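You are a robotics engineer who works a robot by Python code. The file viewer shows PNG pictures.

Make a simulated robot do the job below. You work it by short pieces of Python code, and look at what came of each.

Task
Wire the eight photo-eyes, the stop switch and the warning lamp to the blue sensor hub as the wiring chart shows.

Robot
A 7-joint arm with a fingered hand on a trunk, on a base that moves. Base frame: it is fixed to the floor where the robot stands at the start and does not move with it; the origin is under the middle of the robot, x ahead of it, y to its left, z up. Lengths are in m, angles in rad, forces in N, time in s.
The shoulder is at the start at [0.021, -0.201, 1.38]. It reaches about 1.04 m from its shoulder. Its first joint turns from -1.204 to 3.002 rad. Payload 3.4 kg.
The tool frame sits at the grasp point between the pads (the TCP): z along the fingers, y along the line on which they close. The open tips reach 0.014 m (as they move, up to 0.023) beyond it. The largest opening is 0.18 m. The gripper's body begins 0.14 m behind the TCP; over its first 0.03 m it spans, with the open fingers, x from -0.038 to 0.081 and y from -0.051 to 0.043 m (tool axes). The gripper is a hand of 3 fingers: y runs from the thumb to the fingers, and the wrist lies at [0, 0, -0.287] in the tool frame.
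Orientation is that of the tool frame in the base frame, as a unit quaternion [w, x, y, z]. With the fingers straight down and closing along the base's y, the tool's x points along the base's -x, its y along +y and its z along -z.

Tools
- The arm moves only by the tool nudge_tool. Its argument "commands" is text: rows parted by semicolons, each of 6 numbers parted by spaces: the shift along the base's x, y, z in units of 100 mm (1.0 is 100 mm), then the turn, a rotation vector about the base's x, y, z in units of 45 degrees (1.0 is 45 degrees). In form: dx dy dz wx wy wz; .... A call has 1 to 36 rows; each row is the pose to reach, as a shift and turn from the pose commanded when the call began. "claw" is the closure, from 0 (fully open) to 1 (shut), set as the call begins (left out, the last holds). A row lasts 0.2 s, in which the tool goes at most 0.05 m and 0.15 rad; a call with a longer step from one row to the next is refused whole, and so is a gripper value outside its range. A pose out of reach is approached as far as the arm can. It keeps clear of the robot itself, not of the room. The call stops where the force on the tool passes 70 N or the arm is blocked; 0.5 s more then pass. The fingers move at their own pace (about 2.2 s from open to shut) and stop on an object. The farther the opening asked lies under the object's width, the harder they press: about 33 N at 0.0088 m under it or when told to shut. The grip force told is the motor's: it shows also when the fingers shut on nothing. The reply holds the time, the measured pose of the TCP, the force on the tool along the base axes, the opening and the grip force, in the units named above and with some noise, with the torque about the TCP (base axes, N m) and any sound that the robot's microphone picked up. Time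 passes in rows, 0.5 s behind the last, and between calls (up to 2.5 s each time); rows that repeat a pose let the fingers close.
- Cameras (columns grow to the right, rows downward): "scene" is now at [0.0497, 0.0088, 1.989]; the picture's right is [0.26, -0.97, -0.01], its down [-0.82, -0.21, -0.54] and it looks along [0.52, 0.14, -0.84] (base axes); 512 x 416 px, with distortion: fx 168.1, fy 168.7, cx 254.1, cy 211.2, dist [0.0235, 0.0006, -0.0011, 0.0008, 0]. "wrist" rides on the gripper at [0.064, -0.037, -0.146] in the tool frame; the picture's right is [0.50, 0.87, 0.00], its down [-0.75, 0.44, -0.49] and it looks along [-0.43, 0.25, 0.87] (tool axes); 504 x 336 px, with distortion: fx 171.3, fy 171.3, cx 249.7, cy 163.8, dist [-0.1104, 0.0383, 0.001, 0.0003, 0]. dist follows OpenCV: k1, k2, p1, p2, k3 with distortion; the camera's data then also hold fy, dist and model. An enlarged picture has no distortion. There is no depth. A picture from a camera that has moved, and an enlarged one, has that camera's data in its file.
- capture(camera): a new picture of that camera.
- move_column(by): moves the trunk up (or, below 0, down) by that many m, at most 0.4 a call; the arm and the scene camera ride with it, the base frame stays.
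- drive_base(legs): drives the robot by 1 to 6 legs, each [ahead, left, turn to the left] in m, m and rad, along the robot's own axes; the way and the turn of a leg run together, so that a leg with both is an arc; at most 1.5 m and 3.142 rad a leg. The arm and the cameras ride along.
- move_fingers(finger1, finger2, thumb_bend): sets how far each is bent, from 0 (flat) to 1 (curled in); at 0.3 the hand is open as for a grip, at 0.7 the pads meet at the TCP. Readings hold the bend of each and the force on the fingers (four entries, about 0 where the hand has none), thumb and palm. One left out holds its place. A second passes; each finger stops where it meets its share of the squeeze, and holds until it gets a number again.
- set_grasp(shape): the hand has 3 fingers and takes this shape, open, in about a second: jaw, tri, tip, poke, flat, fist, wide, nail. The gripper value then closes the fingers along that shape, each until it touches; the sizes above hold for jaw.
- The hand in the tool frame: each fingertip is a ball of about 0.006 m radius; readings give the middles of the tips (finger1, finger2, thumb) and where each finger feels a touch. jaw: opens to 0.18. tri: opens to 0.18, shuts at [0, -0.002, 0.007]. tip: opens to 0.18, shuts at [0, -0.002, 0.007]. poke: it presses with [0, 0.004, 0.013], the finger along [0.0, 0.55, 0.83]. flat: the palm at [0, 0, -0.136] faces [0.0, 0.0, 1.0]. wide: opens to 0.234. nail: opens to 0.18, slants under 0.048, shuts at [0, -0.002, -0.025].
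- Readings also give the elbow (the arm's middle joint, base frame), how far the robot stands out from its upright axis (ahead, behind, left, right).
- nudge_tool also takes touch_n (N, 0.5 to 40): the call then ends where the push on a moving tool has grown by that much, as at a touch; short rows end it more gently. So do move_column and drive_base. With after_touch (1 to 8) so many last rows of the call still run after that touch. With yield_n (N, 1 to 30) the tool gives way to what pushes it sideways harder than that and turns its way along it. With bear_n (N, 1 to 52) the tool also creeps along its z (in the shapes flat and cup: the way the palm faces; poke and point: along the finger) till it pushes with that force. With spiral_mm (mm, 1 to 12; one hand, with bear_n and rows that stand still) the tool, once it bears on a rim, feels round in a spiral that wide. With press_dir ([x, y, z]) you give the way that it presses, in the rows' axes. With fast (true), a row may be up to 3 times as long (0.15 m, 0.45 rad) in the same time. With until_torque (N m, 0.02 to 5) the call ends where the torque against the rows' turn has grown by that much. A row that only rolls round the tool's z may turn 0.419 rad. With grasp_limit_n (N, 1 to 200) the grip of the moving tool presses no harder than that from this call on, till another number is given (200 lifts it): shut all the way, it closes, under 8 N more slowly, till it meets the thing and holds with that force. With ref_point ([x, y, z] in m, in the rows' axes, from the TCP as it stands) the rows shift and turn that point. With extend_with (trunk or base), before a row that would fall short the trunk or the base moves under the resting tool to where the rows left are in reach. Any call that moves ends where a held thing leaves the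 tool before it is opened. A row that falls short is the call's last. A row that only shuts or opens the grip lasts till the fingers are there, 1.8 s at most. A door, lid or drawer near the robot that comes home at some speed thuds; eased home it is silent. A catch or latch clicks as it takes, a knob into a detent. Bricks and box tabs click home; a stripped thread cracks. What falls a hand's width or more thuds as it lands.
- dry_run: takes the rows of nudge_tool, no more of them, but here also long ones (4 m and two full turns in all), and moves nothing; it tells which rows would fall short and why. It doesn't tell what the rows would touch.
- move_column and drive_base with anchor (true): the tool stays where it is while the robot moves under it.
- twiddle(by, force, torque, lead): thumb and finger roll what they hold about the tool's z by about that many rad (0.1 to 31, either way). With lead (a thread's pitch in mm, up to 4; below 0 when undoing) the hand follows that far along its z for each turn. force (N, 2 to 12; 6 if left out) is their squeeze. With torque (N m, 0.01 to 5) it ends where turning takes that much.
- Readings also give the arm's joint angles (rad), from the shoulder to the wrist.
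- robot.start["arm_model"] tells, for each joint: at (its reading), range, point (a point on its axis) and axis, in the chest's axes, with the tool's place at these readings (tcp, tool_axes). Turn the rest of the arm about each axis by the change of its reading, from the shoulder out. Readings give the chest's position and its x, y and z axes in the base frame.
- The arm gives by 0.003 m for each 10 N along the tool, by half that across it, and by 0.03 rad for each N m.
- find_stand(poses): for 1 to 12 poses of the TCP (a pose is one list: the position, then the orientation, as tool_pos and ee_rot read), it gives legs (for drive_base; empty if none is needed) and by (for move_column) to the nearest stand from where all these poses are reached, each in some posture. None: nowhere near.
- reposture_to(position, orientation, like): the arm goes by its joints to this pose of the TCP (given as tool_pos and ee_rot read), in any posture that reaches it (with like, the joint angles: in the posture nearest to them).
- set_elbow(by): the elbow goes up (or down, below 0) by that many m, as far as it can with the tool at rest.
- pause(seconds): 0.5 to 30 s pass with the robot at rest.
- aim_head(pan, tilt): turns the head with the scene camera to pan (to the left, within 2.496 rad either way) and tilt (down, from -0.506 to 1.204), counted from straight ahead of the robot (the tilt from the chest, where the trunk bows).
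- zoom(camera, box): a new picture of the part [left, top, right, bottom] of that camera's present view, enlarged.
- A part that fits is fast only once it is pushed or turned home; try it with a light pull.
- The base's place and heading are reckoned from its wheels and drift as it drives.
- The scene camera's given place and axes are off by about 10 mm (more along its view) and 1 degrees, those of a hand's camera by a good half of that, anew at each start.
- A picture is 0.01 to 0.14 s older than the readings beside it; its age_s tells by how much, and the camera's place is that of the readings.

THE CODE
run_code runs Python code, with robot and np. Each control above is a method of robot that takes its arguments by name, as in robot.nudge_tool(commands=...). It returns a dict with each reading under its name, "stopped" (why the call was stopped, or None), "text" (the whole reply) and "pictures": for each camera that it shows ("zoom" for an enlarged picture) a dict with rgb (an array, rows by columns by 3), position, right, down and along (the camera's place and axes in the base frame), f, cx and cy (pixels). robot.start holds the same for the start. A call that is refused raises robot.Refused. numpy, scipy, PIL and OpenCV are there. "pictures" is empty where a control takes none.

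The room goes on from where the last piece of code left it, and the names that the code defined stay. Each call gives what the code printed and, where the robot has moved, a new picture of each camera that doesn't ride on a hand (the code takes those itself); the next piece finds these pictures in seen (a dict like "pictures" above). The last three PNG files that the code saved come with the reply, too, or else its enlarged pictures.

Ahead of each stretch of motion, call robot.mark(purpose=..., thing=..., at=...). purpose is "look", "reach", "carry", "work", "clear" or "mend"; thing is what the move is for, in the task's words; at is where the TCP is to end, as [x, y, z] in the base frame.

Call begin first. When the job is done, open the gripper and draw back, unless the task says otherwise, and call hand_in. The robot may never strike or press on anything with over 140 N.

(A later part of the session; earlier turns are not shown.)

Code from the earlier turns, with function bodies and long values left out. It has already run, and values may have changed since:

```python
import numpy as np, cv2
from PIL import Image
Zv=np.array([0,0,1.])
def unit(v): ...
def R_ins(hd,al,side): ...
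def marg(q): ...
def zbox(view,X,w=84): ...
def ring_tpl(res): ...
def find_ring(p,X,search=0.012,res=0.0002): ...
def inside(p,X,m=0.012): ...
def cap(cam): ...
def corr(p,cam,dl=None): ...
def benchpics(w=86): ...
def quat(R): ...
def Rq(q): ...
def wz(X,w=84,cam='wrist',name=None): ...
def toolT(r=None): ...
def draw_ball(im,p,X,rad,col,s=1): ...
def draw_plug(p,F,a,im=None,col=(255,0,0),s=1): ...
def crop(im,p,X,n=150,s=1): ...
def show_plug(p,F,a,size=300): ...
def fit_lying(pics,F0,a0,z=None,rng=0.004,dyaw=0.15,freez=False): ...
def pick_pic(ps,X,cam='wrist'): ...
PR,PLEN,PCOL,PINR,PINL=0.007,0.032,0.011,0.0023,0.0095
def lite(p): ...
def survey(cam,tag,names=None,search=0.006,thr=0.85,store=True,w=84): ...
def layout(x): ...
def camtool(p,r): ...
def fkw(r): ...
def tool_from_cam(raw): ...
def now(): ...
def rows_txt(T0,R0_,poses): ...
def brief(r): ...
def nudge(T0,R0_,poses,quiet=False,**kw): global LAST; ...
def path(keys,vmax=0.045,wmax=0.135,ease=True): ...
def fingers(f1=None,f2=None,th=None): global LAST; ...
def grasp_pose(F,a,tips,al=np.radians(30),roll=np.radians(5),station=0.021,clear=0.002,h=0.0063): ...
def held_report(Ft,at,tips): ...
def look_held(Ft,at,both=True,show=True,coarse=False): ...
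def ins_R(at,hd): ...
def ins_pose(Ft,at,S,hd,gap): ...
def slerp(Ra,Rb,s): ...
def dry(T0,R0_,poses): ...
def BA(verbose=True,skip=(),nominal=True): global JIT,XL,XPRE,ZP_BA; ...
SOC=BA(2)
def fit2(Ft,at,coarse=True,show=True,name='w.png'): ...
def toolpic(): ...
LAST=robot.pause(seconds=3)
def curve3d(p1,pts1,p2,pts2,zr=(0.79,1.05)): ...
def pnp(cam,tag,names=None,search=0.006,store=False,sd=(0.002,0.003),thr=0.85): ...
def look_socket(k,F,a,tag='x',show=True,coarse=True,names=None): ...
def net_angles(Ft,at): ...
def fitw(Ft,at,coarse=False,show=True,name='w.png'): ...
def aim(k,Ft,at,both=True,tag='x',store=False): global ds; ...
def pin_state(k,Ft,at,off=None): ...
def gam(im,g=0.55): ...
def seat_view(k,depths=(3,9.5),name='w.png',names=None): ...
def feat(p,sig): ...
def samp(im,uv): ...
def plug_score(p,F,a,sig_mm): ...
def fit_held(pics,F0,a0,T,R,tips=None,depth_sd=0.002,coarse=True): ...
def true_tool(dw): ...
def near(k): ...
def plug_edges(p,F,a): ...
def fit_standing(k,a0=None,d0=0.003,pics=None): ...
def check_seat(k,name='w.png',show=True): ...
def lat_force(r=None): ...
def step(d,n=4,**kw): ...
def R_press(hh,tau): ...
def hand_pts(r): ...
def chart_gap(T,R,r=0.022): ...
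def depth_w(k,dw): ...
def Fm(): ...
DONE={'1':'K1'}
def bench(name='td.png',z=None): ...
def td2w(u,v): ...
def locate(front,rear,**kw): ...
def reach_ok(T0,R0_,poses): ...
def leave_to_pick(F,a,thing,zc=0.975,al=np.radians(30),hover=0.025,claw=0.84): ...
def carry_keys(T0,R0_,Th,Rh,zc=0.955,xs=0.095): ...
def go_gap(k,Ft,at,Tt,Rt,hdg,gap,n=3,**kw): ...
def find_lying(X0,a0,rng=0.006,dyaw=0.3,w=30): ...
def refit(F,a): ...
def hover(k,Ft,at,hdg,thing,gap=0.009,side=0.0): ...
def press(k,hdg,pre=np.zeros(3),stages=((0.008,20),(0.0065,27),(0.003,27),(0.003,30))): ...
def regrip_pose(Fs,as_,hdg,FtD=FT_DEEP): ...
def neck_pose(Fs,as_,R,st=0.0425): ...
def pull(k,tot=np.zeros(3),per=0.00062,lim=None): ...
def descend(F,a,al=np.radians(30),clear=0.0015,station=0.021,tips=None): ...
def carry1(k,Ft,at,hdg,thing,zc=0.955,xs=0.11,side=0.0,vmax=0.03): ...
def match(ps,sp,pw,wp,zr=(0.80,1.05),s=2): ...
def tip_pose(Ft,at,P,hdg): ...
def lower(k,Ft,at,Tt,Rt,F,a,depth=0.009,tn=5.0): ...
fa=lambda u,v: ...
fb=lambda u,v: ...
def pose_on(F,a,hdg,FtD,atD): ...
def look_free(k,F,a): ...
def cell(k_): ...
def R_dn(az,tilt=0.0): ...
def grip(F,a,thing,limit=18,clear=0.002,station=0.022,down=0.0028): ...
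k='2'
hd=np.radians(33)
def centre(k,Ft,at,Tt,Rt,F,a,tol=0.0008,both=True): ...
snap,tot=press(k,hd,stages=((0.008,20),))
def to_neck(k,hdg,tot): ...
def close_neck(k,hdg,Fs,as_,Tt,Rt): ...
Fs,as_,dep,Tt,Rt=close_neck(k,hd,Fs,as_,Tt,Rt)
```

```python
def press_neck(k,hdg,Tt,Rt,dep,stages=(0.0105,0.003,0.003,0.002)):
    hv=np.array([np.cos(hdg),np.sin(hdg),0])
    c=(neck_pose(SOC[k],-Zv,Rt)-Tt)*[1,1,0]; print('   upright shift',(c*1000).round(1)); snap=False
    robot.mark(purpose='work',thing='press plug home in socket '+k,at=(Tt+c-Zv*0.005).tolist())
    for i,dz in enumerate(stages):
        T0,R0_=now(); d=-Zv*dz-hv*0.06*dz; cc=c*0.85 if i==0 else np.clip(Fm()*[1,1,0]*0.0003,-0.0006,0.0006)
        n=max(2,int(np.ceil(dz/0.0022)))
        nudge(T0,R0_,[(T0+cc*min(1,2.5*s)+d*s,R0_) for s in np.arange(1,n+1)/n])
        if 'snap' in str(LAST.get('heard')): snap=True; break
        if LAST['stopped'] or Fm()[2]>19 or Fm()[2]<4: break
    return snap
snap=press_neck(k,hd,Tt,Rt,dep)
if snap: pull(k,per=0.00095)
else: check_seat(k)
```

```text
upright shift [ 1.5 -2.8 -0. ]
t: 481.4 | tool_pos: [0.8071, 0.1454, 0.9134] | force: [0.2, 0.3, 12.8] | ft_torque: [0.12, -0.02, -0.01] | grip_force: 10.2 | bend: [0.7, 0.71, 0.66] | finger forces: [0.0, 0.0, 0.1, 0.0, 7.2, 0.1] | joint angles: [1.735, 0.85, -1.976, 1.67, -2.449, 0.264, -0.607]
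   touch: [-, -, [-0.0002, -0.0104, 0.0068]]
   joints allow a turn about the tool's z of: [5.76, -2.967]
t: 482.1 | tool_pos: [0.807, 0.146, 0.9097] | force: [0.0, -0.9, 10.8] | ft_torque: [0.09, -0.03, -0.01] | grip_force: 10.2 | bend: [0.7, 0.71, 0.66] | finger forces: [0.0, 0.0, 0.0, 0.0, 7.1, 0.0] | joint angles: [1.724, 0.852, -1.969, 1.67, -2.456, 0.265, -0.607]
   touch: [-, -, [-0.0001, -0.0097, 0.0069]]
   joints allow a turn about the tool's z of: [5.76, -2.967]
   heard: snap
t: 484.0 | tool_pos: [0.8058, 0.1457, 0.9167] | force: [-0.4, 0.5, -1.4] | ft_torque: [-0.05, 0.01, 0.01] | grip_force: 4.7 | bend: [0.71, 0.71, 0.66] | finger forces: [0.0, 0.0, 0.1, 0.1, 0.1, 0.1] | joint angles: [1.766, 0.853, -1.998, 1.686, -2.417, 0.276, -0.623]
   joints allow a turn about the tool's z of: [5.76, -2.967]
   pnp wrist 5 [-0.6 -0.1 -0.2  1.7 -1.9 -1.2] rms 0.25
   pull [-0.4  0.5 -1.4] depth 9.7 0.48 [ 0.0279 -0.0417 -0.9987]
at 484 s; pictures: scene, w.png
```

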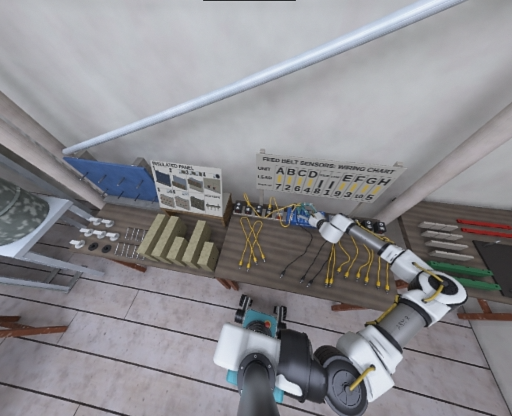

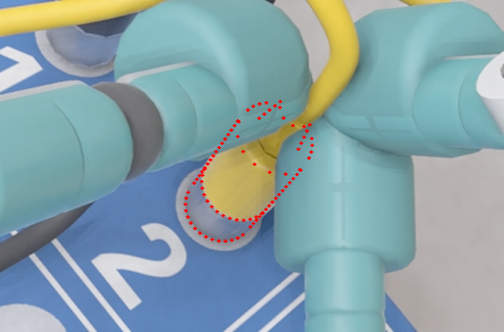

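```python
DONE['2']='L1'
F,a=td2w(769,478),unit(td2w(769,478)-td2w(779,447))
try: F,a=find_lying(F,a)
except RuntimeError as e: print(e); F,a=td2w(769,478),unit(td2w(769,478)-td2w(779,447))
Tg,Rg=leave_to_pick(F,a,'yellow lead plug for photo-eye F')
fingers(0.70,0.70,0.61)
F2,a2,s=refit(F,a)
out=bench('td.png')
```

```text
scene fit [ 0.475  -0.149   0.8078] [-0.9323  0.3617  0.    ] 0.61
chart gap 42 rows 18
t: 489.7 | tool_pos: [0.4923, -0.1667, 0.8416] | force: [0.4, -0.1, -0.8] | ft_torque: [0.0, 0.02, 0.01] | grip_force: 0.1 | bend: [0.64, 0.64, 0.64] | finger forces: [0.0, 0.0, 0.0, 0.0, 0.1, 0.0] | joint angles: [1.78, 1.061, -2.149, 1.293, -1.201, 1.669, -1.025]
   joints allow a turn about the tool's z of: [4.014, -1.92]
t: 490.9 | tool_pos: [0.4922, -0.1671, 0.8411] | force: [0.8, -0.1, -0.2] | mean force: [0.23, 0.18, -0.09] | ft_torque: [0.01, 0.01, -0.02] | grip_force: 0.1 | bend: [0.7, 0.7, 0.61] | finger forces: [0.1, 0.1, 0.1, 0.1, 0.0, 0.1] | joint angles: [1.778, 1.061, -2.149, 1.293, -1.201, 1.669, -1.025]
   tips [[0.0056, 0.0038, 0.0061], [-0.0068, 0.0027, 0.0074], [-0.0008, -0.0263, 0.0074]] gap 0.0157
hover fit [ 0.4717 -0.1485  0.8078] [-0.9298  0.368   0.    ] 0.71 shift [-3.3  0.5  0. ]
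at 491 s; pictures: scene, s.png, w.png, td.png
```

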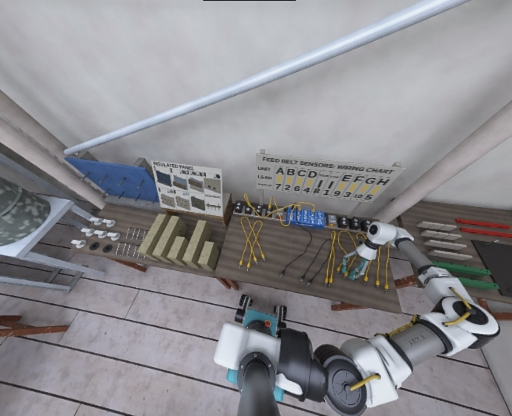

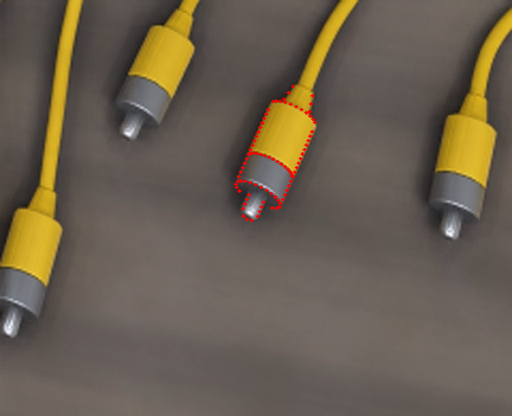

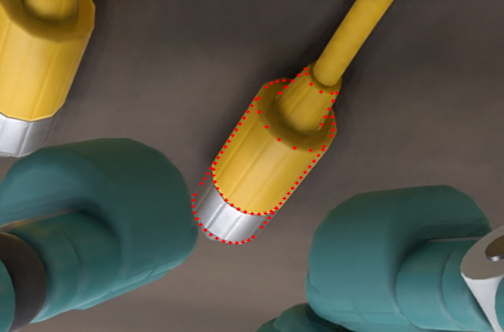

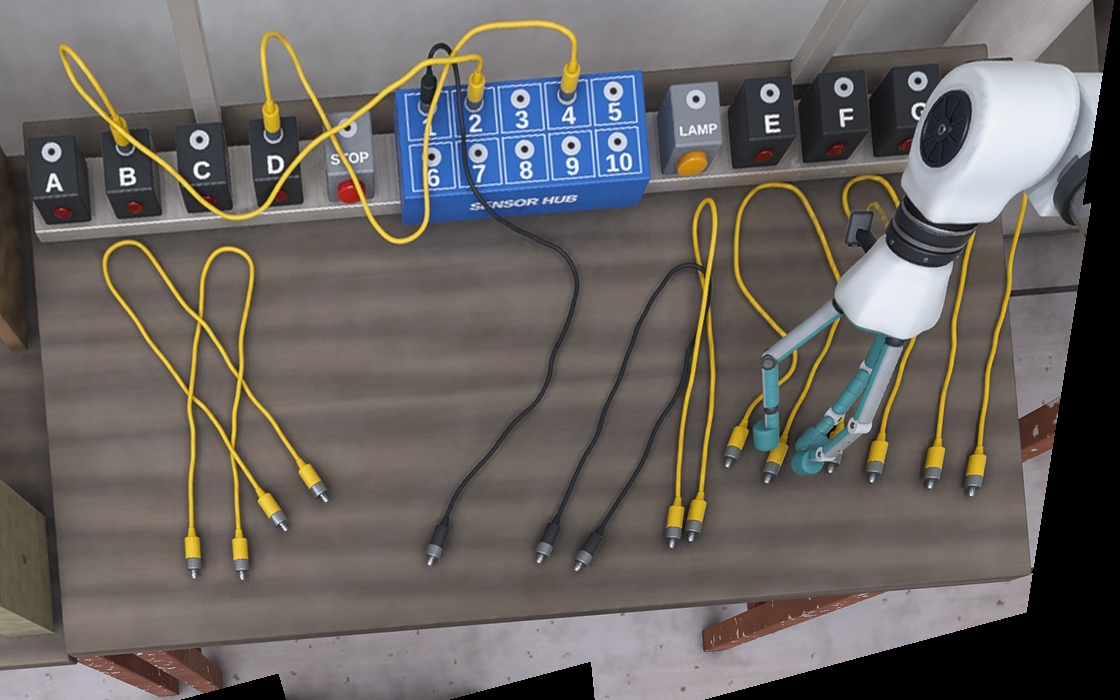

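```python
Ft,at=grip(F2,a2,'yellow lead plug for photo-eye F',down=0.002)
k='F'
for hh in (0,10,20,30):
    T0,R0_=now(); Th,Rh=ins_pose(Ft,at,SOC[k],np.radians(hh),0.010); keys=carry_keys(T0,R0_,Th,Rh,0.955,0.11)
    poses=path([(T0,R0_)]+keys+[(Th,Rh)],vmax=0.03,wmax=0.11); print(hh,reach_ok(T0,R0_,poses))
```

```text
wrist fit [ 0.4719 -0.1485  0.8078] [-0.9304  0.3666  0.    ] 0.71 shift [ 0.2 -0.   0. ]
stopped: stopped in row 8: the force on the tool changed by as much as was asked; the commanded pose now lies on the row's line, as far along as the tool got | t: 493.1 | tool_pos: [0.4917, -0.1673, 0.8183] | force: [0.1, 0.3, 0.0] | ft_torque: [-0.01, 0.0, 0.02] | grip_force: 0.0 | bend: [0.7, 0.7, 0.61] | finger forces: [0.1, 0.0, 0.0, 0.0, 0.0, 0.1] | joint angles: [1.73, 1.049, -2.143, 1.269, -1.197, 1.628, -1.033]
   joints allow a turn about the tool's z of: [4.014, -1.92]
   stopped in row 8: the force on the tool changed by as much as was asked; the commanded pose now lies on the row's line, as far along as the tool got
   off [1.7 1.  1.3]
t: 494.8 | tool_pos: [0.4919, -0.1674, 0.816] | force: [0.1, -0.6, 2.2] | mean force: [-0.12, 0.38, 2.2] | ft_torque: [0.05, 0.03, 0.0] | grip_force: 18.1 | bend: [0.71, 0.71, 0.63] | finger forces: [0.0, 0.1, 0.0, 0.0, 16.9, 0.1] | joint angles: [1.726, 1.049, -2.143, 1.265, -1.197, 1.627, -1.035]
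   touch: [-, -, [0.0, -0.0162, 0.0069]]
   joints allow a turn about the tool's z of: [4.014, -1.92]
   in hand F [-0.0173 -0.0101  0.019 ] a [-0.875  -0.0494  0.4817] tilt 28.8 stations [24.7 17.3 20.3] radii [10.6 11.5 12.1]
   score 0.46
   contact angles toward tips (f1,f2,thumb) [-4. 17. 12.]
   tips [[0.0045, 0.0022, 0.0077], [-0.0027, 0.0014, 0.0068], [-0.0012, -0.0184, 0.0047]]
0 True
10 True
20 True
DRY: would fall short: row 19 (row 19: joint 7 at its end (1 is at the shoulder); short by 0.02 m and 0.052 rad; another posture of the arm reaches the last pose; with extend_with the robot looks for a place from which the rows are in reach)
fingertips at the last pose, as now bent (base frame): [[0.83, -0.204, 0.909], [0.827, -0.206, 0.903], [0.816, -0.188, 0.905]]
30 False
at 495 s; pictures: scene, w.png
```

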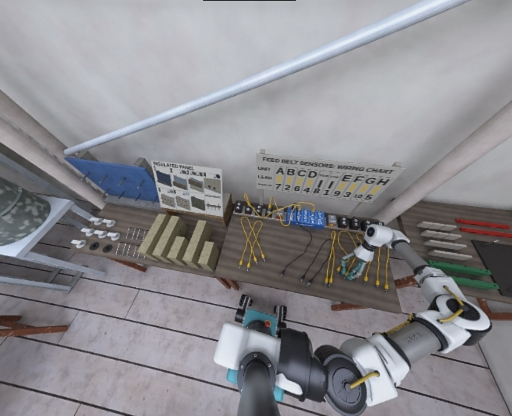

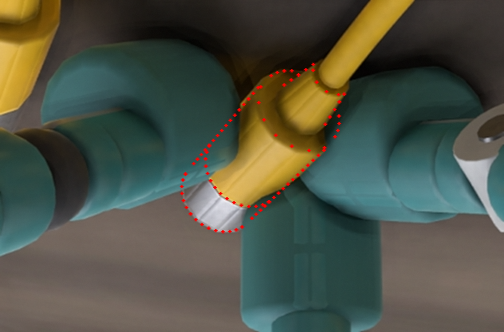

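```python
hd=np.radians(10)
Ft,at=carry1(k,Ft,at,hd,'yellow lead plug for photo-eye F',side=-0.02)
```

```text
t: 500.5 | tool_pos: [0.71, -0.2349, 0.9552] | force: [0.3, -0.4, -0.1] | ft_torque: [0.0, -0.01, 0.01] | grip_force: 17.9 | bend: [0.71, 0.71, 0.63] | finger forces: [0.0, 0.1, 0.1, 0.0, 16.1, 0.0] | joint angles: [1.789, 1.593, -2.046, 1.693, -1.351, 0.188, -1.916]
   touch: [-, -, [0.0015, -0.0159, 0.0056]]
   joints allow a turn about the tool's z of: [4.887, -1.047]
   in hand F [-0.0168 -0.0105  0.0198] a [-0.8622 -0.0467  0.5045] tilt 30.3 stations [24.6 17.4 20.4] radii [11.1 12.  11.8]
   score 0.45
   contact angles toward tips (f1,f2,thumb) [-2. 19. 15.]
   turned in hand by 1.5
at 500 s; pictures: scene, w.png
```

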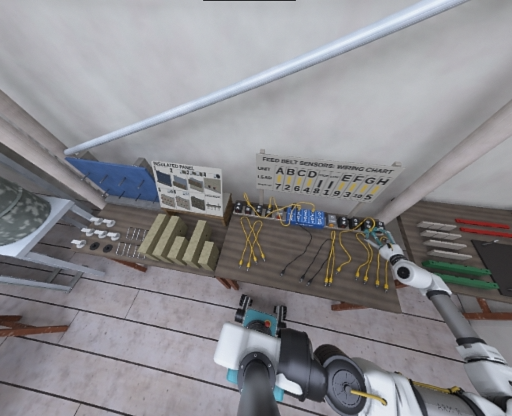

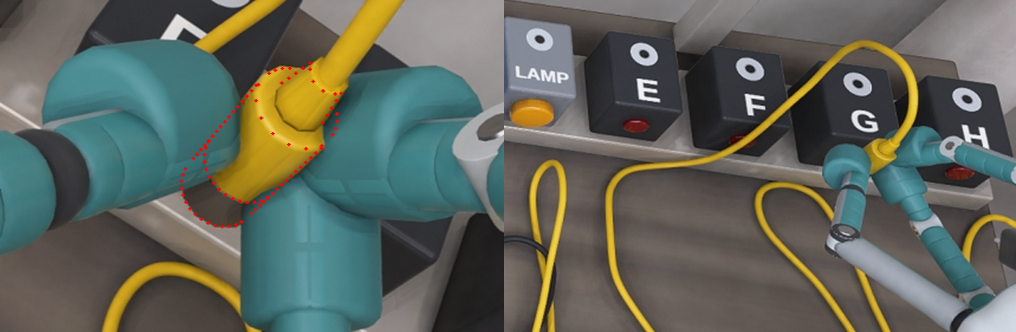

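```python
Ft,at,Tt,Rt,F,a=hover(k,Ft,at,hd,'yellow lead plug for photo-eye F',gap=0.006,side=-0.004); net_angles(Ft,at)
```

```text
t: 503.1 | tool_pos: [0.8175, -0.2069, 0.9054] | force: [0.2, -0.1, 0.2] | ft_torque: [-0.01, 0.04, -0.02] | grip_force: 17.8 | bend: [0.71, 0.71, 0.63] | finger forces: [0.0, 0.0, 0.0, 0.0, 16.2, 0.0] | joint angles: [1.527, 1.269, -1.911, 1.391, -1.044, 0.105, -2.135]
   touch: [-, -, [0.0011, -0.0162, 0.006]]
   joints allow a turn about the tool's z of: [6.283, -1.047]
   pnp wrist 3 [-0.8 -1.3  0.6  1.6 -1.6 -0.5] rms 0.17
   wrist only: tip-hole [1.6 1.  5. ] axis [-0.009  0.001 -1.   ] score 0.42
   both: tip-hole [1.5 1.1 5.5] axis [ 0.003  0.001 -1.   ] score [0.39, 0.36]
   in hand F [-0.0167 -0.0104  0.0198] a [-0.858  -0.0441  0.5117] tilt 30.8 stations [24.5 17.3 20.4] radii [11.1 12.  11.7]
   contact angles toward tips (f1,f2,thumb) [-3. 18. 14.]
at 503 s; pictures: scene, w.png
```

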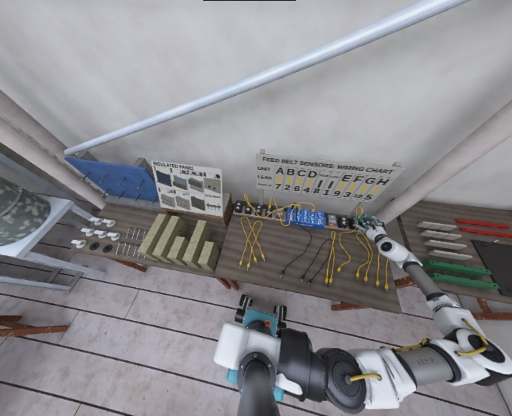

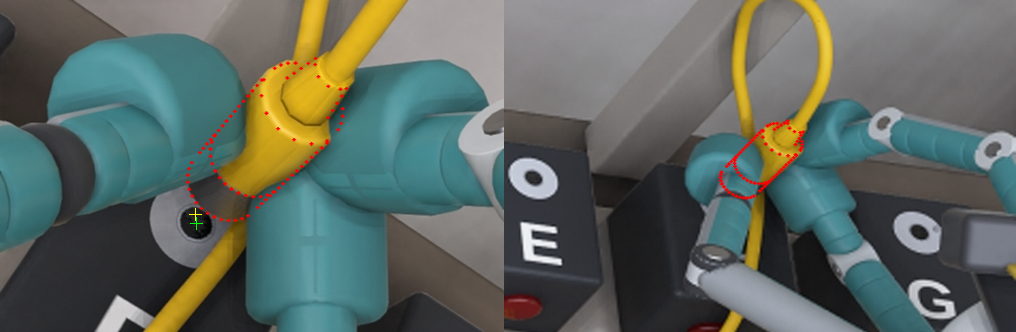

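```python
hd=np.radians(-4)
Th,Rh=ins_pose(Ft,at,SOC[k],hd,0.004)
poses=[(Tt+(Th-Tt)*s,slerp(Tt is None or Rt,Rh,s)) for s in (0.33,0.67,1)]
poses=[]
for s in (0.33,0.67,1):
    R1=slerp(Rt,Rh,s); P=(Tt+Rt@Ft)*(1-s)+(Th+Rh@Ft)*s; poses.append((P-R1@Ft,R1))
if reach_ok(Tt,Rt,poses+[(Th+Zv*0.02,Rh)]):
    nudge(Tt,Rt,poses); Ft,at,Tt,Rt,F,a=aim(k,Ft,at); net_angles(Ft,at)
```

```text
t: 506.4 | tool_pos: [0.8132, -0.2059, 0.9035] | force: [0.3, 0.1, 0.1] | ft_torque: [-0.02, 0.01, 0.02] | grip_force: 17.9 | bend: [0.71, 0.71, 0.63] | finger forces: [0.0, 0.0, 0.0, 0.0, 15.9, 0.1] | joint angles: [0.969, 1.222, -1.005, 1.566, -2.389, 0.581, -0.915]
   touch: [-, -, [0.0002, -0.0157, 0.0059]]
   joints allow a turn about the tool's z of: [5.411, -3.142]
   pnp wrist 3 [-1.2 -0.6  0.3  1.1 -2.2 -0.6] rms 0.16
   wrist only: tip-hole [1.1 0.1 4. ] axis [ 0.012  0.024 -1.   ] score 0.4
   both: tip-hole [1.2 0.1 3.7] axis [ 0.012  0.025 -1.   ] score [0.39, 0.37]
   in hand F [-0.0165 -0.0116  0.0205] a [-0.8526 -0.0714  0.5177] tilt 31.2 stations [25.1 17.9 20.4] radii [11.5 12.8 11.3]
   contact angles toward tips (f1,f2,thumb) [-0. 20. 18.]
at 506 s; pictures: scene, w.png
```

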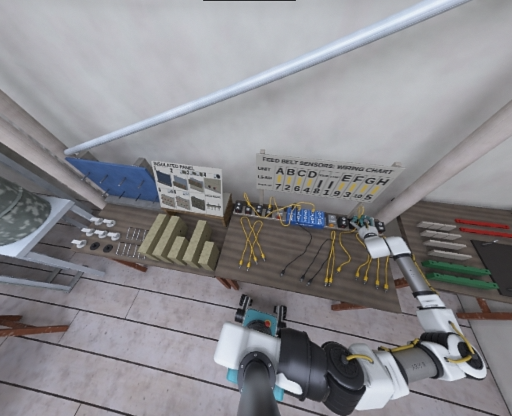

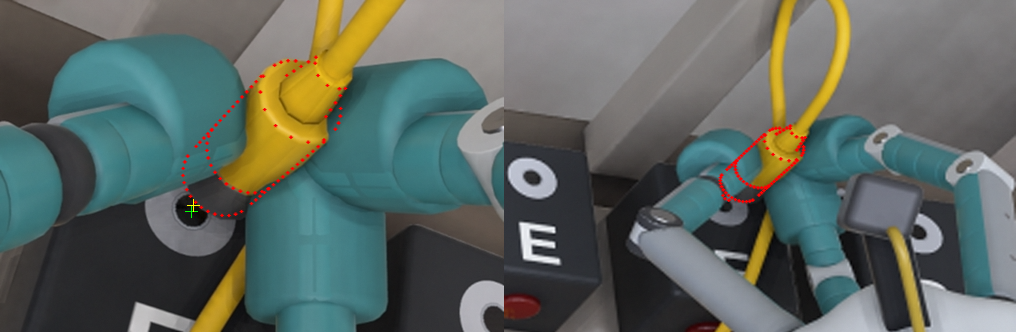

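```python
go_gap(k,Ft,at,Tt,Rt,hd,0.0015,n=1)
Ft,at,Tt,Rt,F,a=aim(k,Ft,at)
Ft,at,Tt,Rt,F,a=centre(k,Ft,at,Tt,Rt,F,a,tol=0.001)
e=(SOC[k]-(F+a*PINL))
if np.linalg.norm(e[:2])<0.001:
    lower(k,Ft,at,Tt,Rt,F,a,depth=0.0075,tn=4.0)
    Fs,as_,dep,Tt,Rt=check_seat(k)
```

```text
t: 507.1 | tool_pos: [0.813, -0.2053, 0.9013] | force: [-0.1, 0.4, 0.3] | ft_torque: [-0.05, 0.0, 0.01] | grip_force: 18.1 | bend: [0.71, 0.71, 0.63] | finger forces: [0.0, 0.0, 0.0, 0.1, 15.9, 0.0] | joint angles: [0.979, 1.22, -1.018, 1.56, -2.375, 0.583, -0.958]
   touch: [-, -, [0.0002, -0.0158, 0.0056]]
   joints allow a turn about the tool's z of: [5.411, -2.967]
   pnp wrist 3 [-1.  -1.1  0.7  0.6 -3.3  1.7] rms 0.21
   wrist only: tip-hole [0.2 0.3 0.7] axis [-0.006  0.009 -1.   ] score 0.41
   both: tip-hole [-0.5 -0.7  0.5] axis [-0.041 -0.007 -0.999] score [0.4, 0.36]
   in hand F [-0.0172 -0.011   0.0207] a [-0.8727 -0.0659  0.4837] tilt 28.9 stations [25.7 18.3 21. ] radii [11.  12.5 12. ]
stopped: stopped in row 4: the force on the tool changed by as much as was asked; the commanded pose now lies on the row's line, as far along as the tool got | t: 508.8 | tool_pos: [0.8126, -0.205, 0.8962] | force: [0.0, 0.2, 1.4] | ft_torque: [0.03, 0.0, 0.02] | grip_force: 18.2 | bend: [0.71, 0.71, 0.63] | finger forces: [0.0, 0.0, 0.0, 0.1, 16.8, 0.1] | joint angles: [0.97, 1.216, -1.018, 1.557, -2.384, 0.578, -0.951]
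   touch: [-, -, [0.0003, -0.0166, 0.0058]]
   joints allow a turn about the tool's z of: [5.411, -2.967]
   stopped in row 4: the force on the tool changed by as much as was asked; the commanded pose now lies on the row's line, as far along as the tool got
   pnp wrist 3 [-1.2 -0.7  1.3  1.4 -2.1 -1. ] rms 0.17
   standing in F depth mm 4.7 axis [-0.038 -0.003 -0.999] lean 2.2 score [0.39, 0.37]
   in hand F [-0.0172 -0.011   0.0213] a [-0.8713 -0.0702  0.4857] tilt 29.1 stations [26.5 20.6 21.5] radii [11.5 12.4 11.2]
   contact angles toward tips (f1,f2,thumb) [ 6. 25. 22.]
at 509 s; pictures: scene, w.png
```

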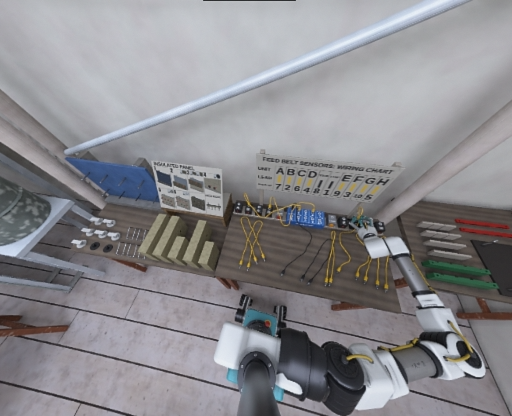

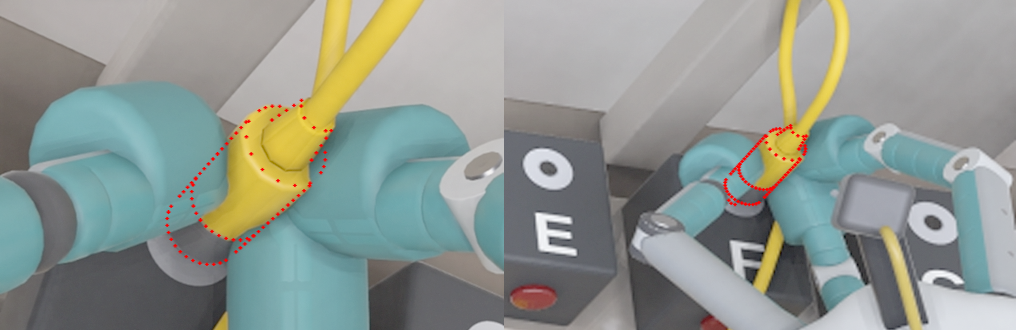

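```python
snap,tot=press(k,hd,stages=((0.0055,20),))
Fs,as_,dep,Tt,Rt=to_neck(k,hd,tot)
```

```text
t: 510.0 | tool_pos: [0.8116, -0.2049, 0.8954] | force: [-1.2, 0.0, 4.4] | ft_torque: [0.03, 0.03, 0.05] | grip_force: 5.9 | bend: [0.7, 0.71, 0.63] | finger forces: [0.0, 0.0, 0.0, 0.0, 7.1, 0.0] | joint angles: [0.96, 1.213, -1.012, 1.559, -2.4, 0.571, -0.935]
   touch: [-, -, [0.0014, -0.0152, 0.0071]]
   joints allow a turn about the tool's z of: [5.411, -3.142]
   snap False total [-0.9  0.6 -5.5]
t: 511.8 | tool_pos: [0.811, -0.2036, 0.894] | force: [0.0, 1.1, 1.2] | mean force: [-0.53, -0.11, 0.03] | ft_torque: [0.0, 0.01, 0.02] | grip_force: 0.0 | bend: [0.7, 0.7, 0.61] | finger forces: [0.1, 0.0, 0.0, 0.0, 0.0, 0.1] | joint angles: [0.963, 1.215, -1.014, 1.559, -2.395, 0.578, -0.942]
   tips [[0.0062, 0.0023, 0.0081], [-0.0065, 0.0026, 0.0062], [0.0007, -0.0269, 0.0074]] gap 0.015
   pnp wrist 3 [-1.  -0.1 -0.2  1.2 -3.2 -0.7] rms 0.2
   standing in F depth mm 4.0 axis [-0.077 -0.066 -0.995] lean 5.8 score [0.59, 0.52]
   in hand F [-0.0138 -0.0108  0.0201] a [-0.8912 -0.0065  0.4536] tilt 27.0 stations [23.4 13.  18.6] radii [13.  16.1 16.9]
   contact angles toward tips (f1,f2,thumb) [12. 28. 30.]
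   pnp wrist 3 [-0.4 -0.7  1.   0.7 -1.8  0.9] rms 0.17
   standing in F depth mm 3.5 axis [-0.061 -0.069 -0.996] lean 5.3 score [0.54, 0.57]
   in hand F [-0.0385 -0.0064  0.0263] a [-0.8841 -0.0045  0.4673] tilt 27.9 stations [48.1 37.7 43.4] radii [ 9.7  9.3 20.8]
   contact angles toward tips (f1,f2,thumb) [-26.   1.  -2.]
   neck offset (tool mm) [ 0.1 -0.4 -1. ]
at 514 s; pictures: scene, w.png
```

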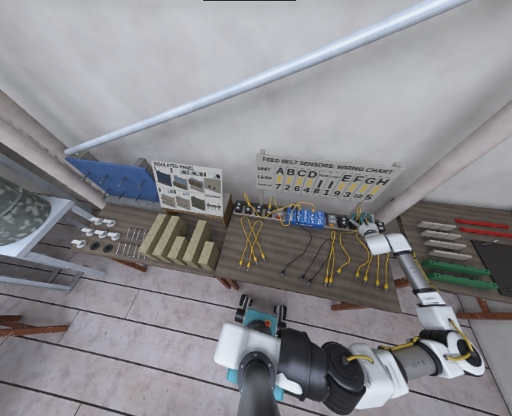

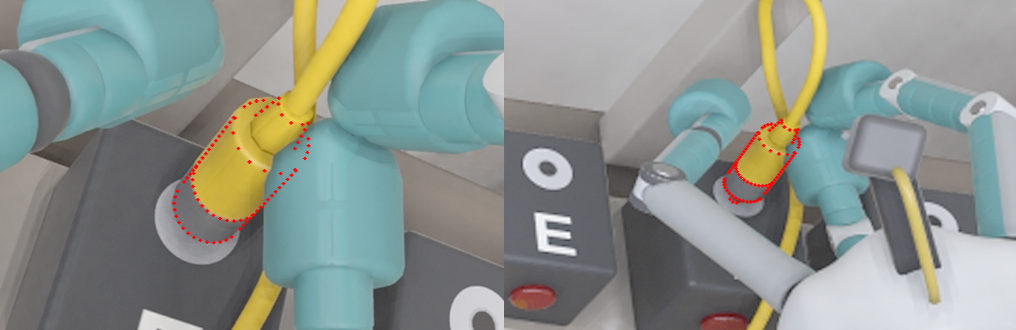

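```python
def finish(k,hdg,Fs,as_,Tt,Rt):
    d0=(SOC[k]-Fs)@as_; d0=PINL-d0
    Fs,as_,dep,Tt,Rt=close_neck(k,hdg,Fs,as_,Tt,Rt)
    if LAST['finger forces'][4]<1.5: raise RuntimeError('neck not held')
    snap=press_neck(k,hdg,Tt,Rt,dep,stages=(0.0135+max(0,0.0053-d0),0.003,0.003,0.002))
    if snap: return pull(k,per=0.00078)
    check_seat(k); raise RuntimeError('no snap')
finish(k,hd,Fs,as_,Tt,Rt)
```

```text
t: 515.5 | tool_pos: [0.8202, -0.1979, 0.9189] | force: [0.2, -0.9, 0.1] | mean force: [-0.15, -0.23, 0.12] | ft_torque: [-0.01, 0.02, 0.02] | grip_force: 8.8 | bend: [0.71, 0.71, 0.67] | finger forces: [0.0, 0.0, 0.0, 0.1, 4.9, 0.0] | joint angles: [1.004, 1.208, -1.004, 1.567, -2.356, 0.627, -0.979]
   touch: [-, -, [-0.0019, -0.01, 0.0073]]
   joints allow a turn about the tool's z of: [5.411, -2.967]
   tips [[0.0043, -0.0001, 0.0074], [-0.0026, 0.0021, 0.0081], [-0.0005, -0.0134, 0.0072]]
   pnp wrist 3 [-1.2 -0.   0.5  1.3 -2.9 -1.1] rms 0.21
   standing in F depth mm 3.8 axis [-0.062 -0.084 -0.995] lean 6.0 score [0.45, 0.36]
   in hand F [-0.0391 -0.0061  0.0274] a [-0.8836  0.0109  0.4681] tilt 27.9 stations [47.6 41.2 43.6] radii [7.  8.6 6.9]
   contact angles toward tips (f1,f2,thumb) [-21.   6.   0.]
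   upright shift [-3.2 -3.4 -0. ]
t: 519.4 | tool_pos: [0.8161, -0.2006, 0.9112] | force: [0.6, 0.4, 11.1] | ft_torque: [0.07, -0.07, -0.02] | grip_force: 10.0 | bend: [0.71, 0.71, 0.66] | finger forces: [0.0, 0.0, 0.0, 0.0, 6.4, 0.1] | joint angles: [0.981, 1.211, -1.002, 1.562, -2.374, 0.593, -0.962]
   touch: [-, -, [-0.0012, -0.0092, 0.0071]]
   joints allow a turn about the tool's z of: [5.411, -2.967]
   heard: snap
t: 521.1 | tool_pos: [0.8155, -0.2029, 0.9147] | force: [0.6, -1.7, -0.8] | ft_torque: [-0.04, 0.0, -0.03] | grip_force: 6.6 | bend: [0.71, 0.71, 0.66] | finger forces: [0.0, 0.0, 0.0, 0.0, 3.2, 0.0] | joint angles: [0.99, 1.216, -1.0, 1.573, -2.361, 0.618, -0.974]
   touch: [-, -, [-0.0007, -0.0086, 0.0087]]
   joints allow a turn about the tool's z of: [5.411, -2.967]
   pnp wrist 3 [-0.3 -0.4 -0.8 -0.3 -0.5  1.7] rms 0.16
   pull [ 0.6 -1.7 -0.8] depth 10.3 0.41 [ 0.0071  0.0076 -0.9999]
at 521 s; pictures: scene, w.png
```

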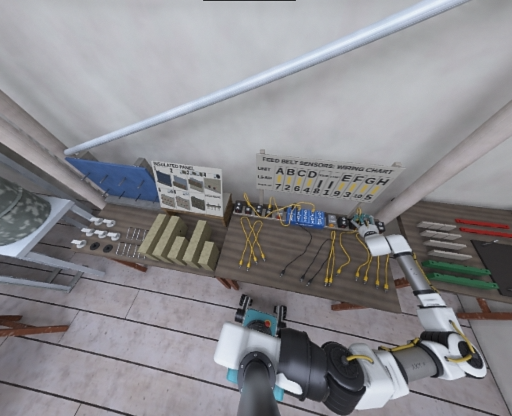

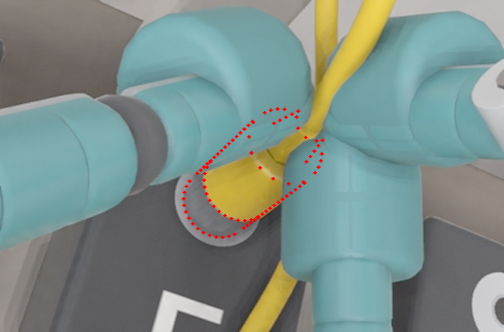

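```python
DONE['F']='R2'
out=bench('td.png')
```

```text
at 521 s; pictures: td.png
```

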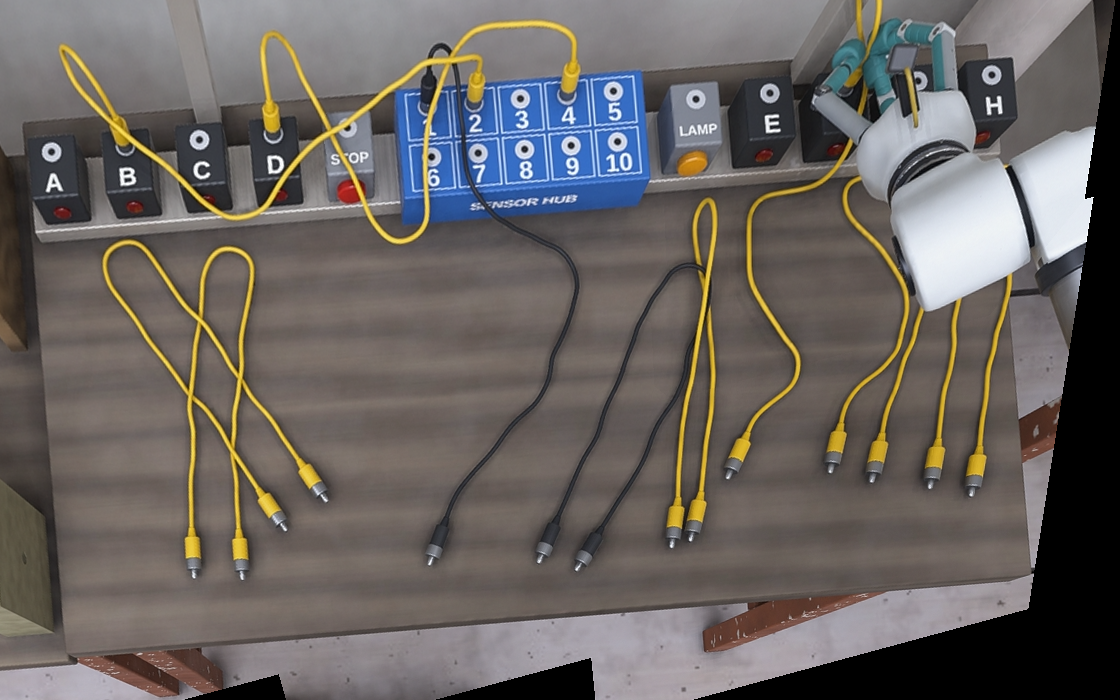

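```python
F,a=locate((731,472),(743,441))
Tg,Rg=leave_to_pick(F,a,'yellow lead plug for hub port 3')
fingers(0.70,0.70,0.61)
F2,a2,s=refit(F,a)
if s>0.5: Ft,at=grip(F2,a2,'yellow lead plug for hub port 3',down=0.002)
```

```text
scene fit [ 0.4791 -0.1101  0.8078] [-0.9135  0.4069  0.    ] 0.61
chart gap 77 rows 16
t: 525.9 | tool_pos: [0.4961, -0.128, 0.8441] | force: [-0.9, 0.2, 0.1] | ft_torque: [0.0, -0.01, -0.02] | grip_force: 0.1 | bend: [0.63, 0.64, 0.64] | finger forces: [0.1, 0.0, 0.0, 0.0, 0.0, 0.0] | joint angles: [1.241, 1.063, -1.309, 1.332, -1.496, 1.922, -0.834]
   joints allow a turn about the tool's z of: [3.84, -2.094]
t: 527.0 | tool_pos: [0.4949, -0.1284, 0.8444] | force: [1.2, 0.4, -0.6] | mean force: [-0.08, -0.04, 0.12] | ft_torque: [-0.02, -0.02, 0.03] | grip_force: 0.1 | bend: [0.69, 0.7, 0.61] | finger forces: [0.0, 0.0, 0.0, 0.1, 0.1, 0.1] | joint angles: [1.239, 1.063, -1.309, 1.332, -1.496, 1.92, -0.834]
   tips [[0.0076, 0.0034, 0.0082], [-0.0057, 0.003, 0.0065], [0.0, -0.0271, 0.0065]] gap 0.0162
hover fit [ 0.4794 -0.11    0.8078] [-0.9108  0.4129  0.    ] 0.7 shift [0.3 0.1 0. ]
wrist fit [ 0.4793 -0.1103  0.8078] [-0.9139  0.406   0.    ] 0.69 shift [-0.  -0.2  0. ]
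stopped: stopped in row 9: the force on the tool changed by as much as was asked; the commanded pose now lies on the row's line, as far along as the tool got | t: 529.3 | tool_pos: [0.4972, -0.1307, 0.8181] | force: [-0.7, -0.2, 0.4] | ft_torque: [0.0, -0.02, 0.03] | grip_force: 0.1 | bend: [0.7, 0.7, 0.61] | finger forces: [0.1, 0.0, 0.0, 0.1, 0.8, 0.1] | joint angles: [1.21, 1.035, -1.321, 1.281, -1.515, 1.888, -0.866]
   touch: [-, -, [0.0039, -0.0289, 0.015]]
   joints allow a turn about the tool's z of: [3.84, -2.094]
   stopped in row 9: the force on the tool changed by as much as was asked; the commanded pose now lies on the row's line, as far along as the tool got
   off [-0.6 -0.1  1.6]
t: 531.1 | tool_pos: [0.4992, -0.1319, 0.8171] | force: [-0.2, 0.1, 3.8] | mean force: [-0.41, -0.27, 2.51] | ft_torque: [0.02, -0.05, 0.0] | grip_force: 18.0 | bend: [0.7, 0.71, 0.63] | finger forces: [0.1, 0.1, 0.0, 0.1, 17.7, 0.0] | joint angles: [1.208, 1.033, -1.323, 1.274, -1.517, 1.887, -0.871]
   touch: [-, -, [-0.0002, -0.0144, 0.0063]]
   joints allow a turn about the tool's z of: [3.84, -2.094]
   in hand F [-0.0185 -0.0101  0.0193] a [-0.8658 -0.0524  0.4976] tilt 29.8 stations [25.9 18.6 21.6] radii [10.6 11.2 12.1]
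   score 0.44
   contact angles toward tips (f1,f2,thumb) [-8. 14.  9.]
   tips [[0.0031, 0.0026, 0.0077], [-0.0031, 0.0013, 0.007], [0.0003, -0.0186, 0.0062]]
at 531 s; pictures: scene, s.png, w.png
```

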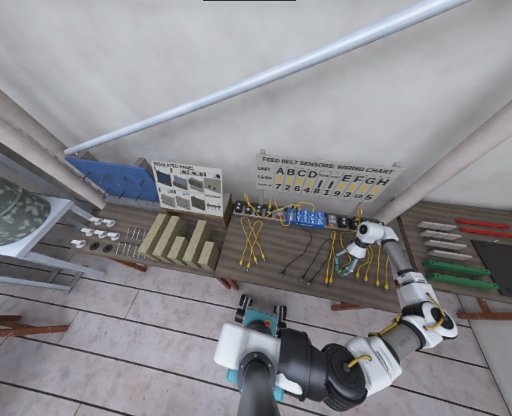

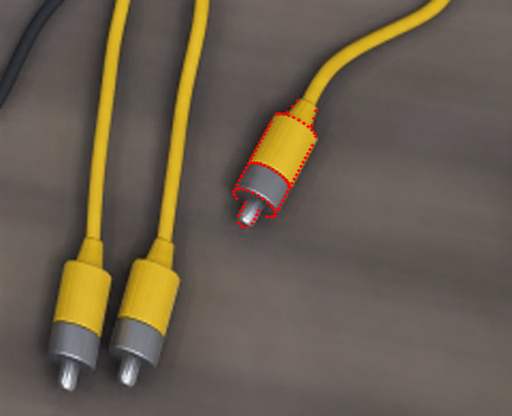

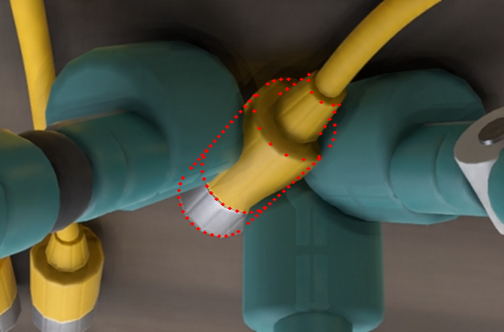

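```python
k='3'; hd=np.radians(30)
Ft,at=carry1(k,Ft,at,hd,'yellow lead plug for hub port 3',zc=0.945,xs=0.095,side=-0.015)
out=bench('td.png')
```

```text
t: 536.1 | tool_pos: [0.7172, 0.0757, 0.9457] | force: [0.3, -0.3, -0.1] | ft_torque: [0.0, -0.02, 0.03] | grip_force: 18.5 | bend: [0.71, 0.71, 0.63] | finger forces: [0.0, 0.0, 0.0, 0.0, 15.7, 0.1] | joint angles: [1.094, 1.194, -1.162, 1.937, -2.1, 0.527, -1.265]
   touch: [-, -, [0.001, -0.0156, 0.0063]]
   joints allow a turn about the tool's z of: [5.76, -2.967]
   in hand F [-0.0182 -0.0111  0.0199] a [-0.8782 -0.091   0.4695] tilt 28.0 stations [26.4 19.1 21.1] radii [10.5 11.8 12.2]
   score 0.44
   contact angles toward tips (f1,f2,thumb) [-0. 19. 15.]
   turned in hand by 2.8
at 536 s; pictures: scene, w.png, td.png
```

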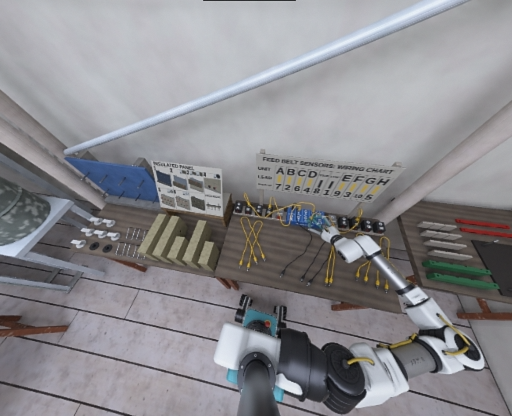

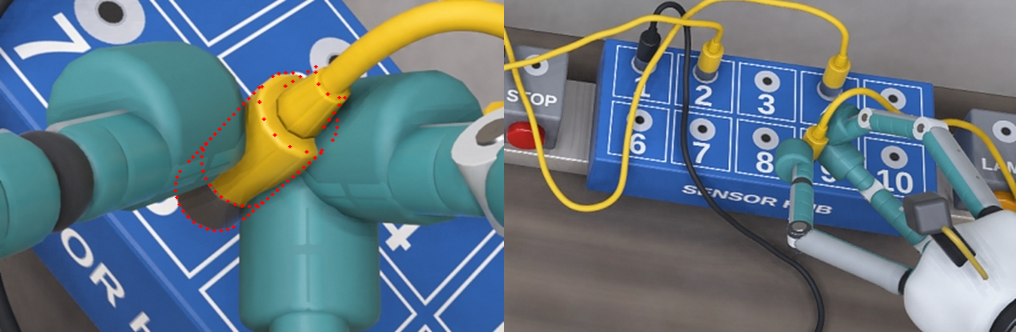

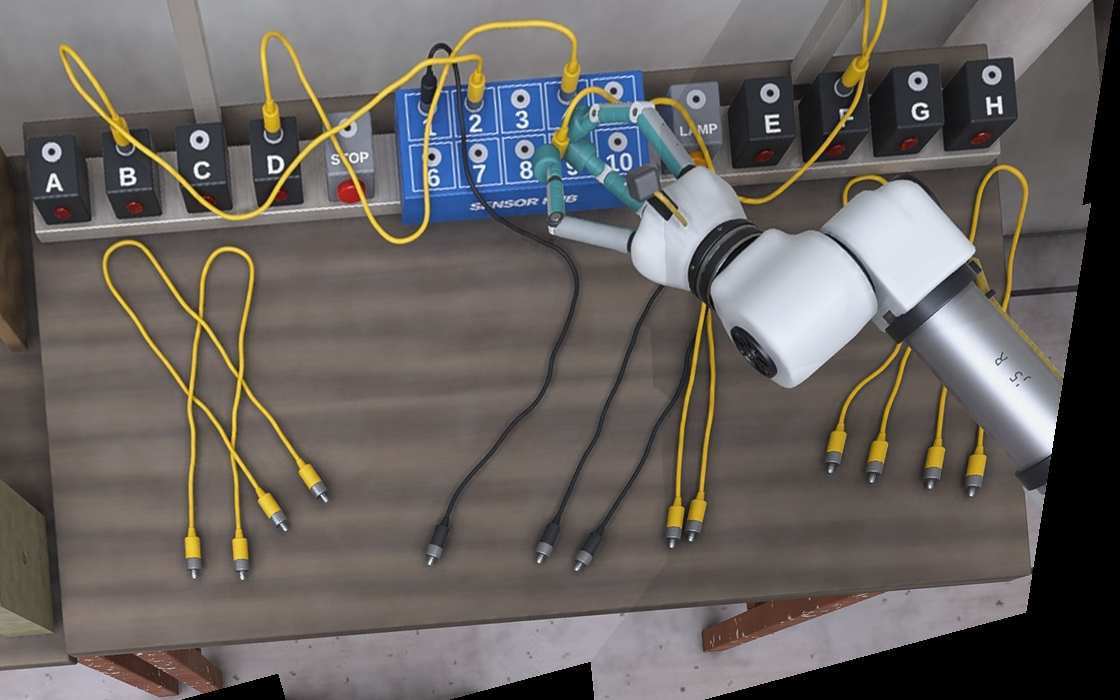

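```python
Ft,at,Tt,Rt,F,a=hover(k,Ft,at,hd,'yellow lead plug for hub port 3',gap=0.006,side=0.004); net_angles(Ft,at)
ps=wz(SOC['4']+Zv*0.03,40,'scene'); Image.fromarray(cv2.resize(gam(ps['rgb'],0.8),None,fx=2,fy=2,interpolation=cv2.INTER_CUBIC)).save('s.png')
```

```text
t: 538.8 | tool_pos: [0.81, 0.0982, 0.9071] | force: [-0.5, 0.8, -0.1] | ft_torque: [0.0, -0.01, -0.02] | grip_force: 18.3 | bend: [0.71, 0.71, 0.63] | finger forces: [0.1, 0.0, 0.1, 0.0, 15.6, 0.0] | joint angles: [1.107, 0.965, -1.206, 1.614, -2.061, 0.433, -1.463]
   touch: [-, -, [0.0005, -0.0157, 0.0063]]
   joints allow a turn about the tool's z of: [5.76, -2.793]
   pnp wrist 5 [-0.6 -0.9  0.5  2.4 -2.7 -0.7] rms 0.26
   wrist only: tip-hole [0.7 2.7 5.7] axis [-0.009  0.01  -1.   ] score 0.39
   both: tip-hole [1.  2.8 5.2] axis [-0.012  0.01  -1.   ] score [0.38, 0.36]
   in hand F [-0.0187 -0.0113  0.021 ] a [-0.8784 -0.1062  0.466 ] tilt 27.8 stations [27.5 20.2 21.9] radii [10.2 11.9 12.6]
   contact angles toward tips (f1,f2,thumb) [ 4. 23. 19.]
at 539 s; pictures: scene, w.png, s.png
```

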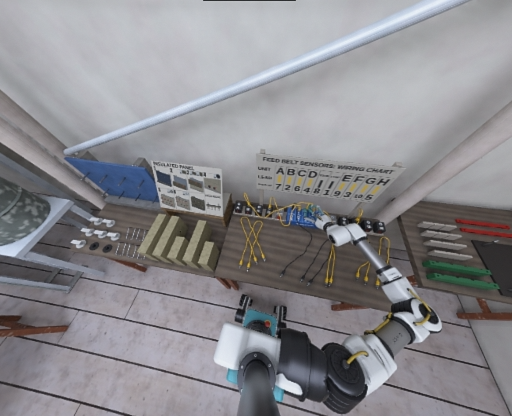

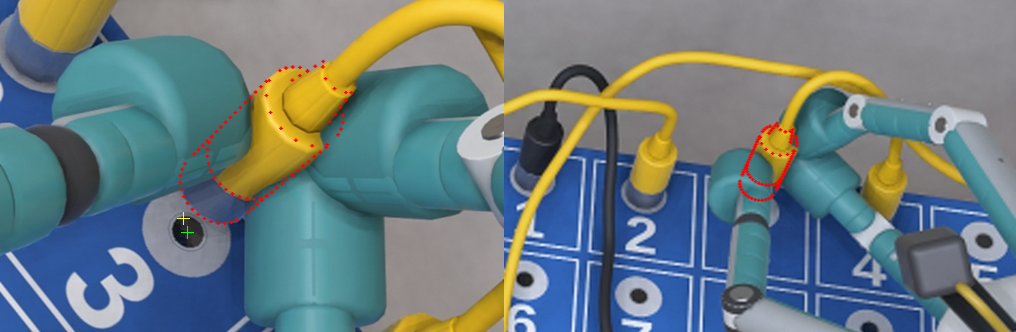

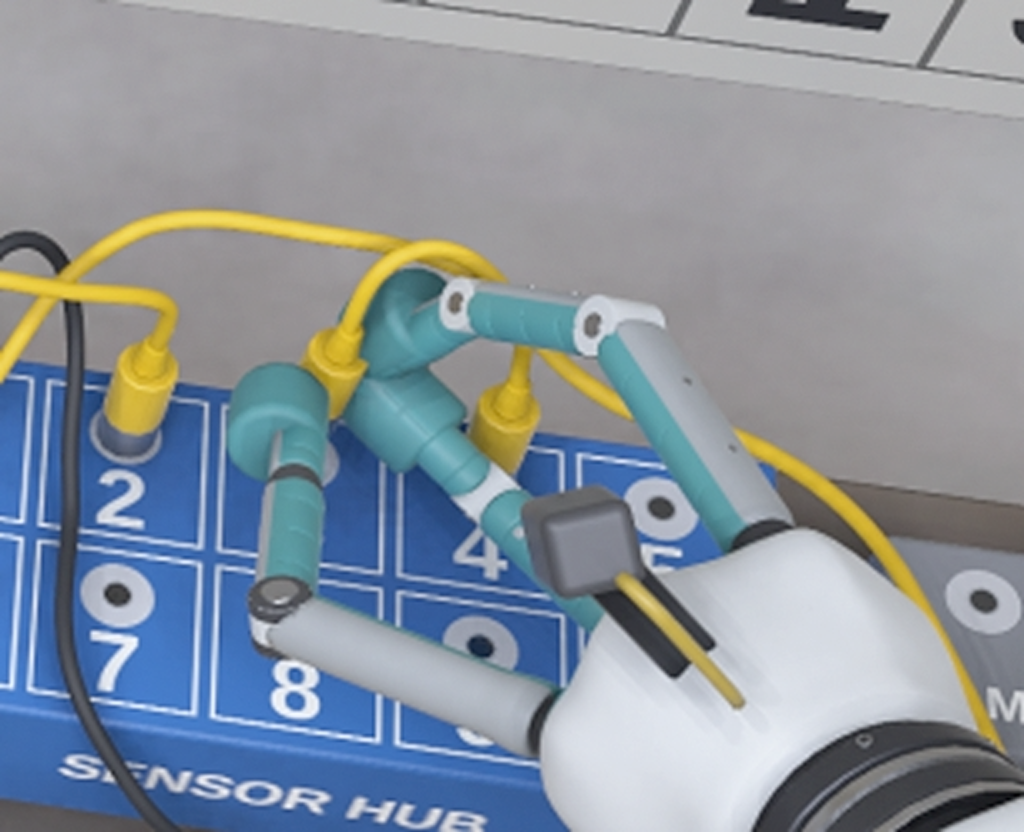

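```python
def insert(k,Ft,at,Tt,Rt,hdg,both=True):
    go_gap(k,Ft,at,Tt,Rt,hdg,0.0017,n=2,quiet=True)
    Ft,at,Tt,Rt,F,a=aim(k,Ft,at,both=both)
    Ft,at,Tt,Rt,F,a=centre(k,Ft,at,Tt,Rt,F,a,tol=0.001,both=both); net_angles(Ft,at)
    e=(SOC[k]-(F+a*PINL))
    if np.linalg.norm(e[:2])>0.001: raise RuntimeError('not centred')
    lower(k,Ft,at,Tt,Rt,F,a,depth=0.0075,tn=4.0)
    return check_seat(k)
Fs,as_,dep,Tt,Rt=insert(k,Ft,at,Tt,Rt,hd)
```

```text
pnp wrist 6 [-0.4  1.  -0.   1.8 -3.7 -0.8] rms 0.44
   wrist only: tip-hole [0.1 0.  1. ] axis [ 0.026  0.006 -1.   ] score 0.41
   both: tip-hole [ 0.5 -0.6  0.7] axis [ 0.026 -0.01  -1.   ] score [0.39, 0.36]
   in hand F [-0.0191 -0.0109  0.0216] a [-0.8716 -0.0855  0.4827] tilt 28.9 stations [27.9 20.6 22.8] radii [10.3 11.8 12.6]
   contact angles toward tips (f1,f2,thumb) [ 3. 23. 18.]
stopped: stopped in row 4: the force on the tool changed by as much as was asked; the commanded pose now lies on the row's line, as far along as the tool got | t: 541.5 | tool_pos: [0.8072, 0.0964, 0.8971] | force: [0.0, -0.4, -0.2] | ft_torque: [0.01, -0.01, 0.02] | grip_force: 7.7 | bend: [0.7, 0.71, 0.63] | finger forces: [0.0, 0.0, 0.0, 0.1, 8.7, 0.0] | joint angles: [1.093, 0.969, -1.211, 1.611, -2.068, 0.412, -1.482]
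   touch: [-, -, [0.0014, -0.0163, 0.0079]]
   joints allow a turn about the tool's z of: [5.934, -2.793]
   stopped in row 4: the force on the tool changed by as much as was asked; the commanded pose now lies on the row's line, as far along as the tool got
   pnp wrist 6 [-0.   0.1  0.7  1.5 -3.  -0.3] rms 0.24
   standing in 3 depth mm 3.1 axis [ 0.007 -0.053 -0.999] lean 3.0 score [0.39, 0.38]
   in hand F [-0.0176 -0.0112  0.0215] a [-0.8913 -0.0607  0.4493] tilt 26.7 stations [25.5 20.6 21.9] radii [11.8 13.  10.9]
   contact angles toward tips (f1,f2,thumb) [11. 27. 27.]
at 541 s; pictures: scene, w.png
```

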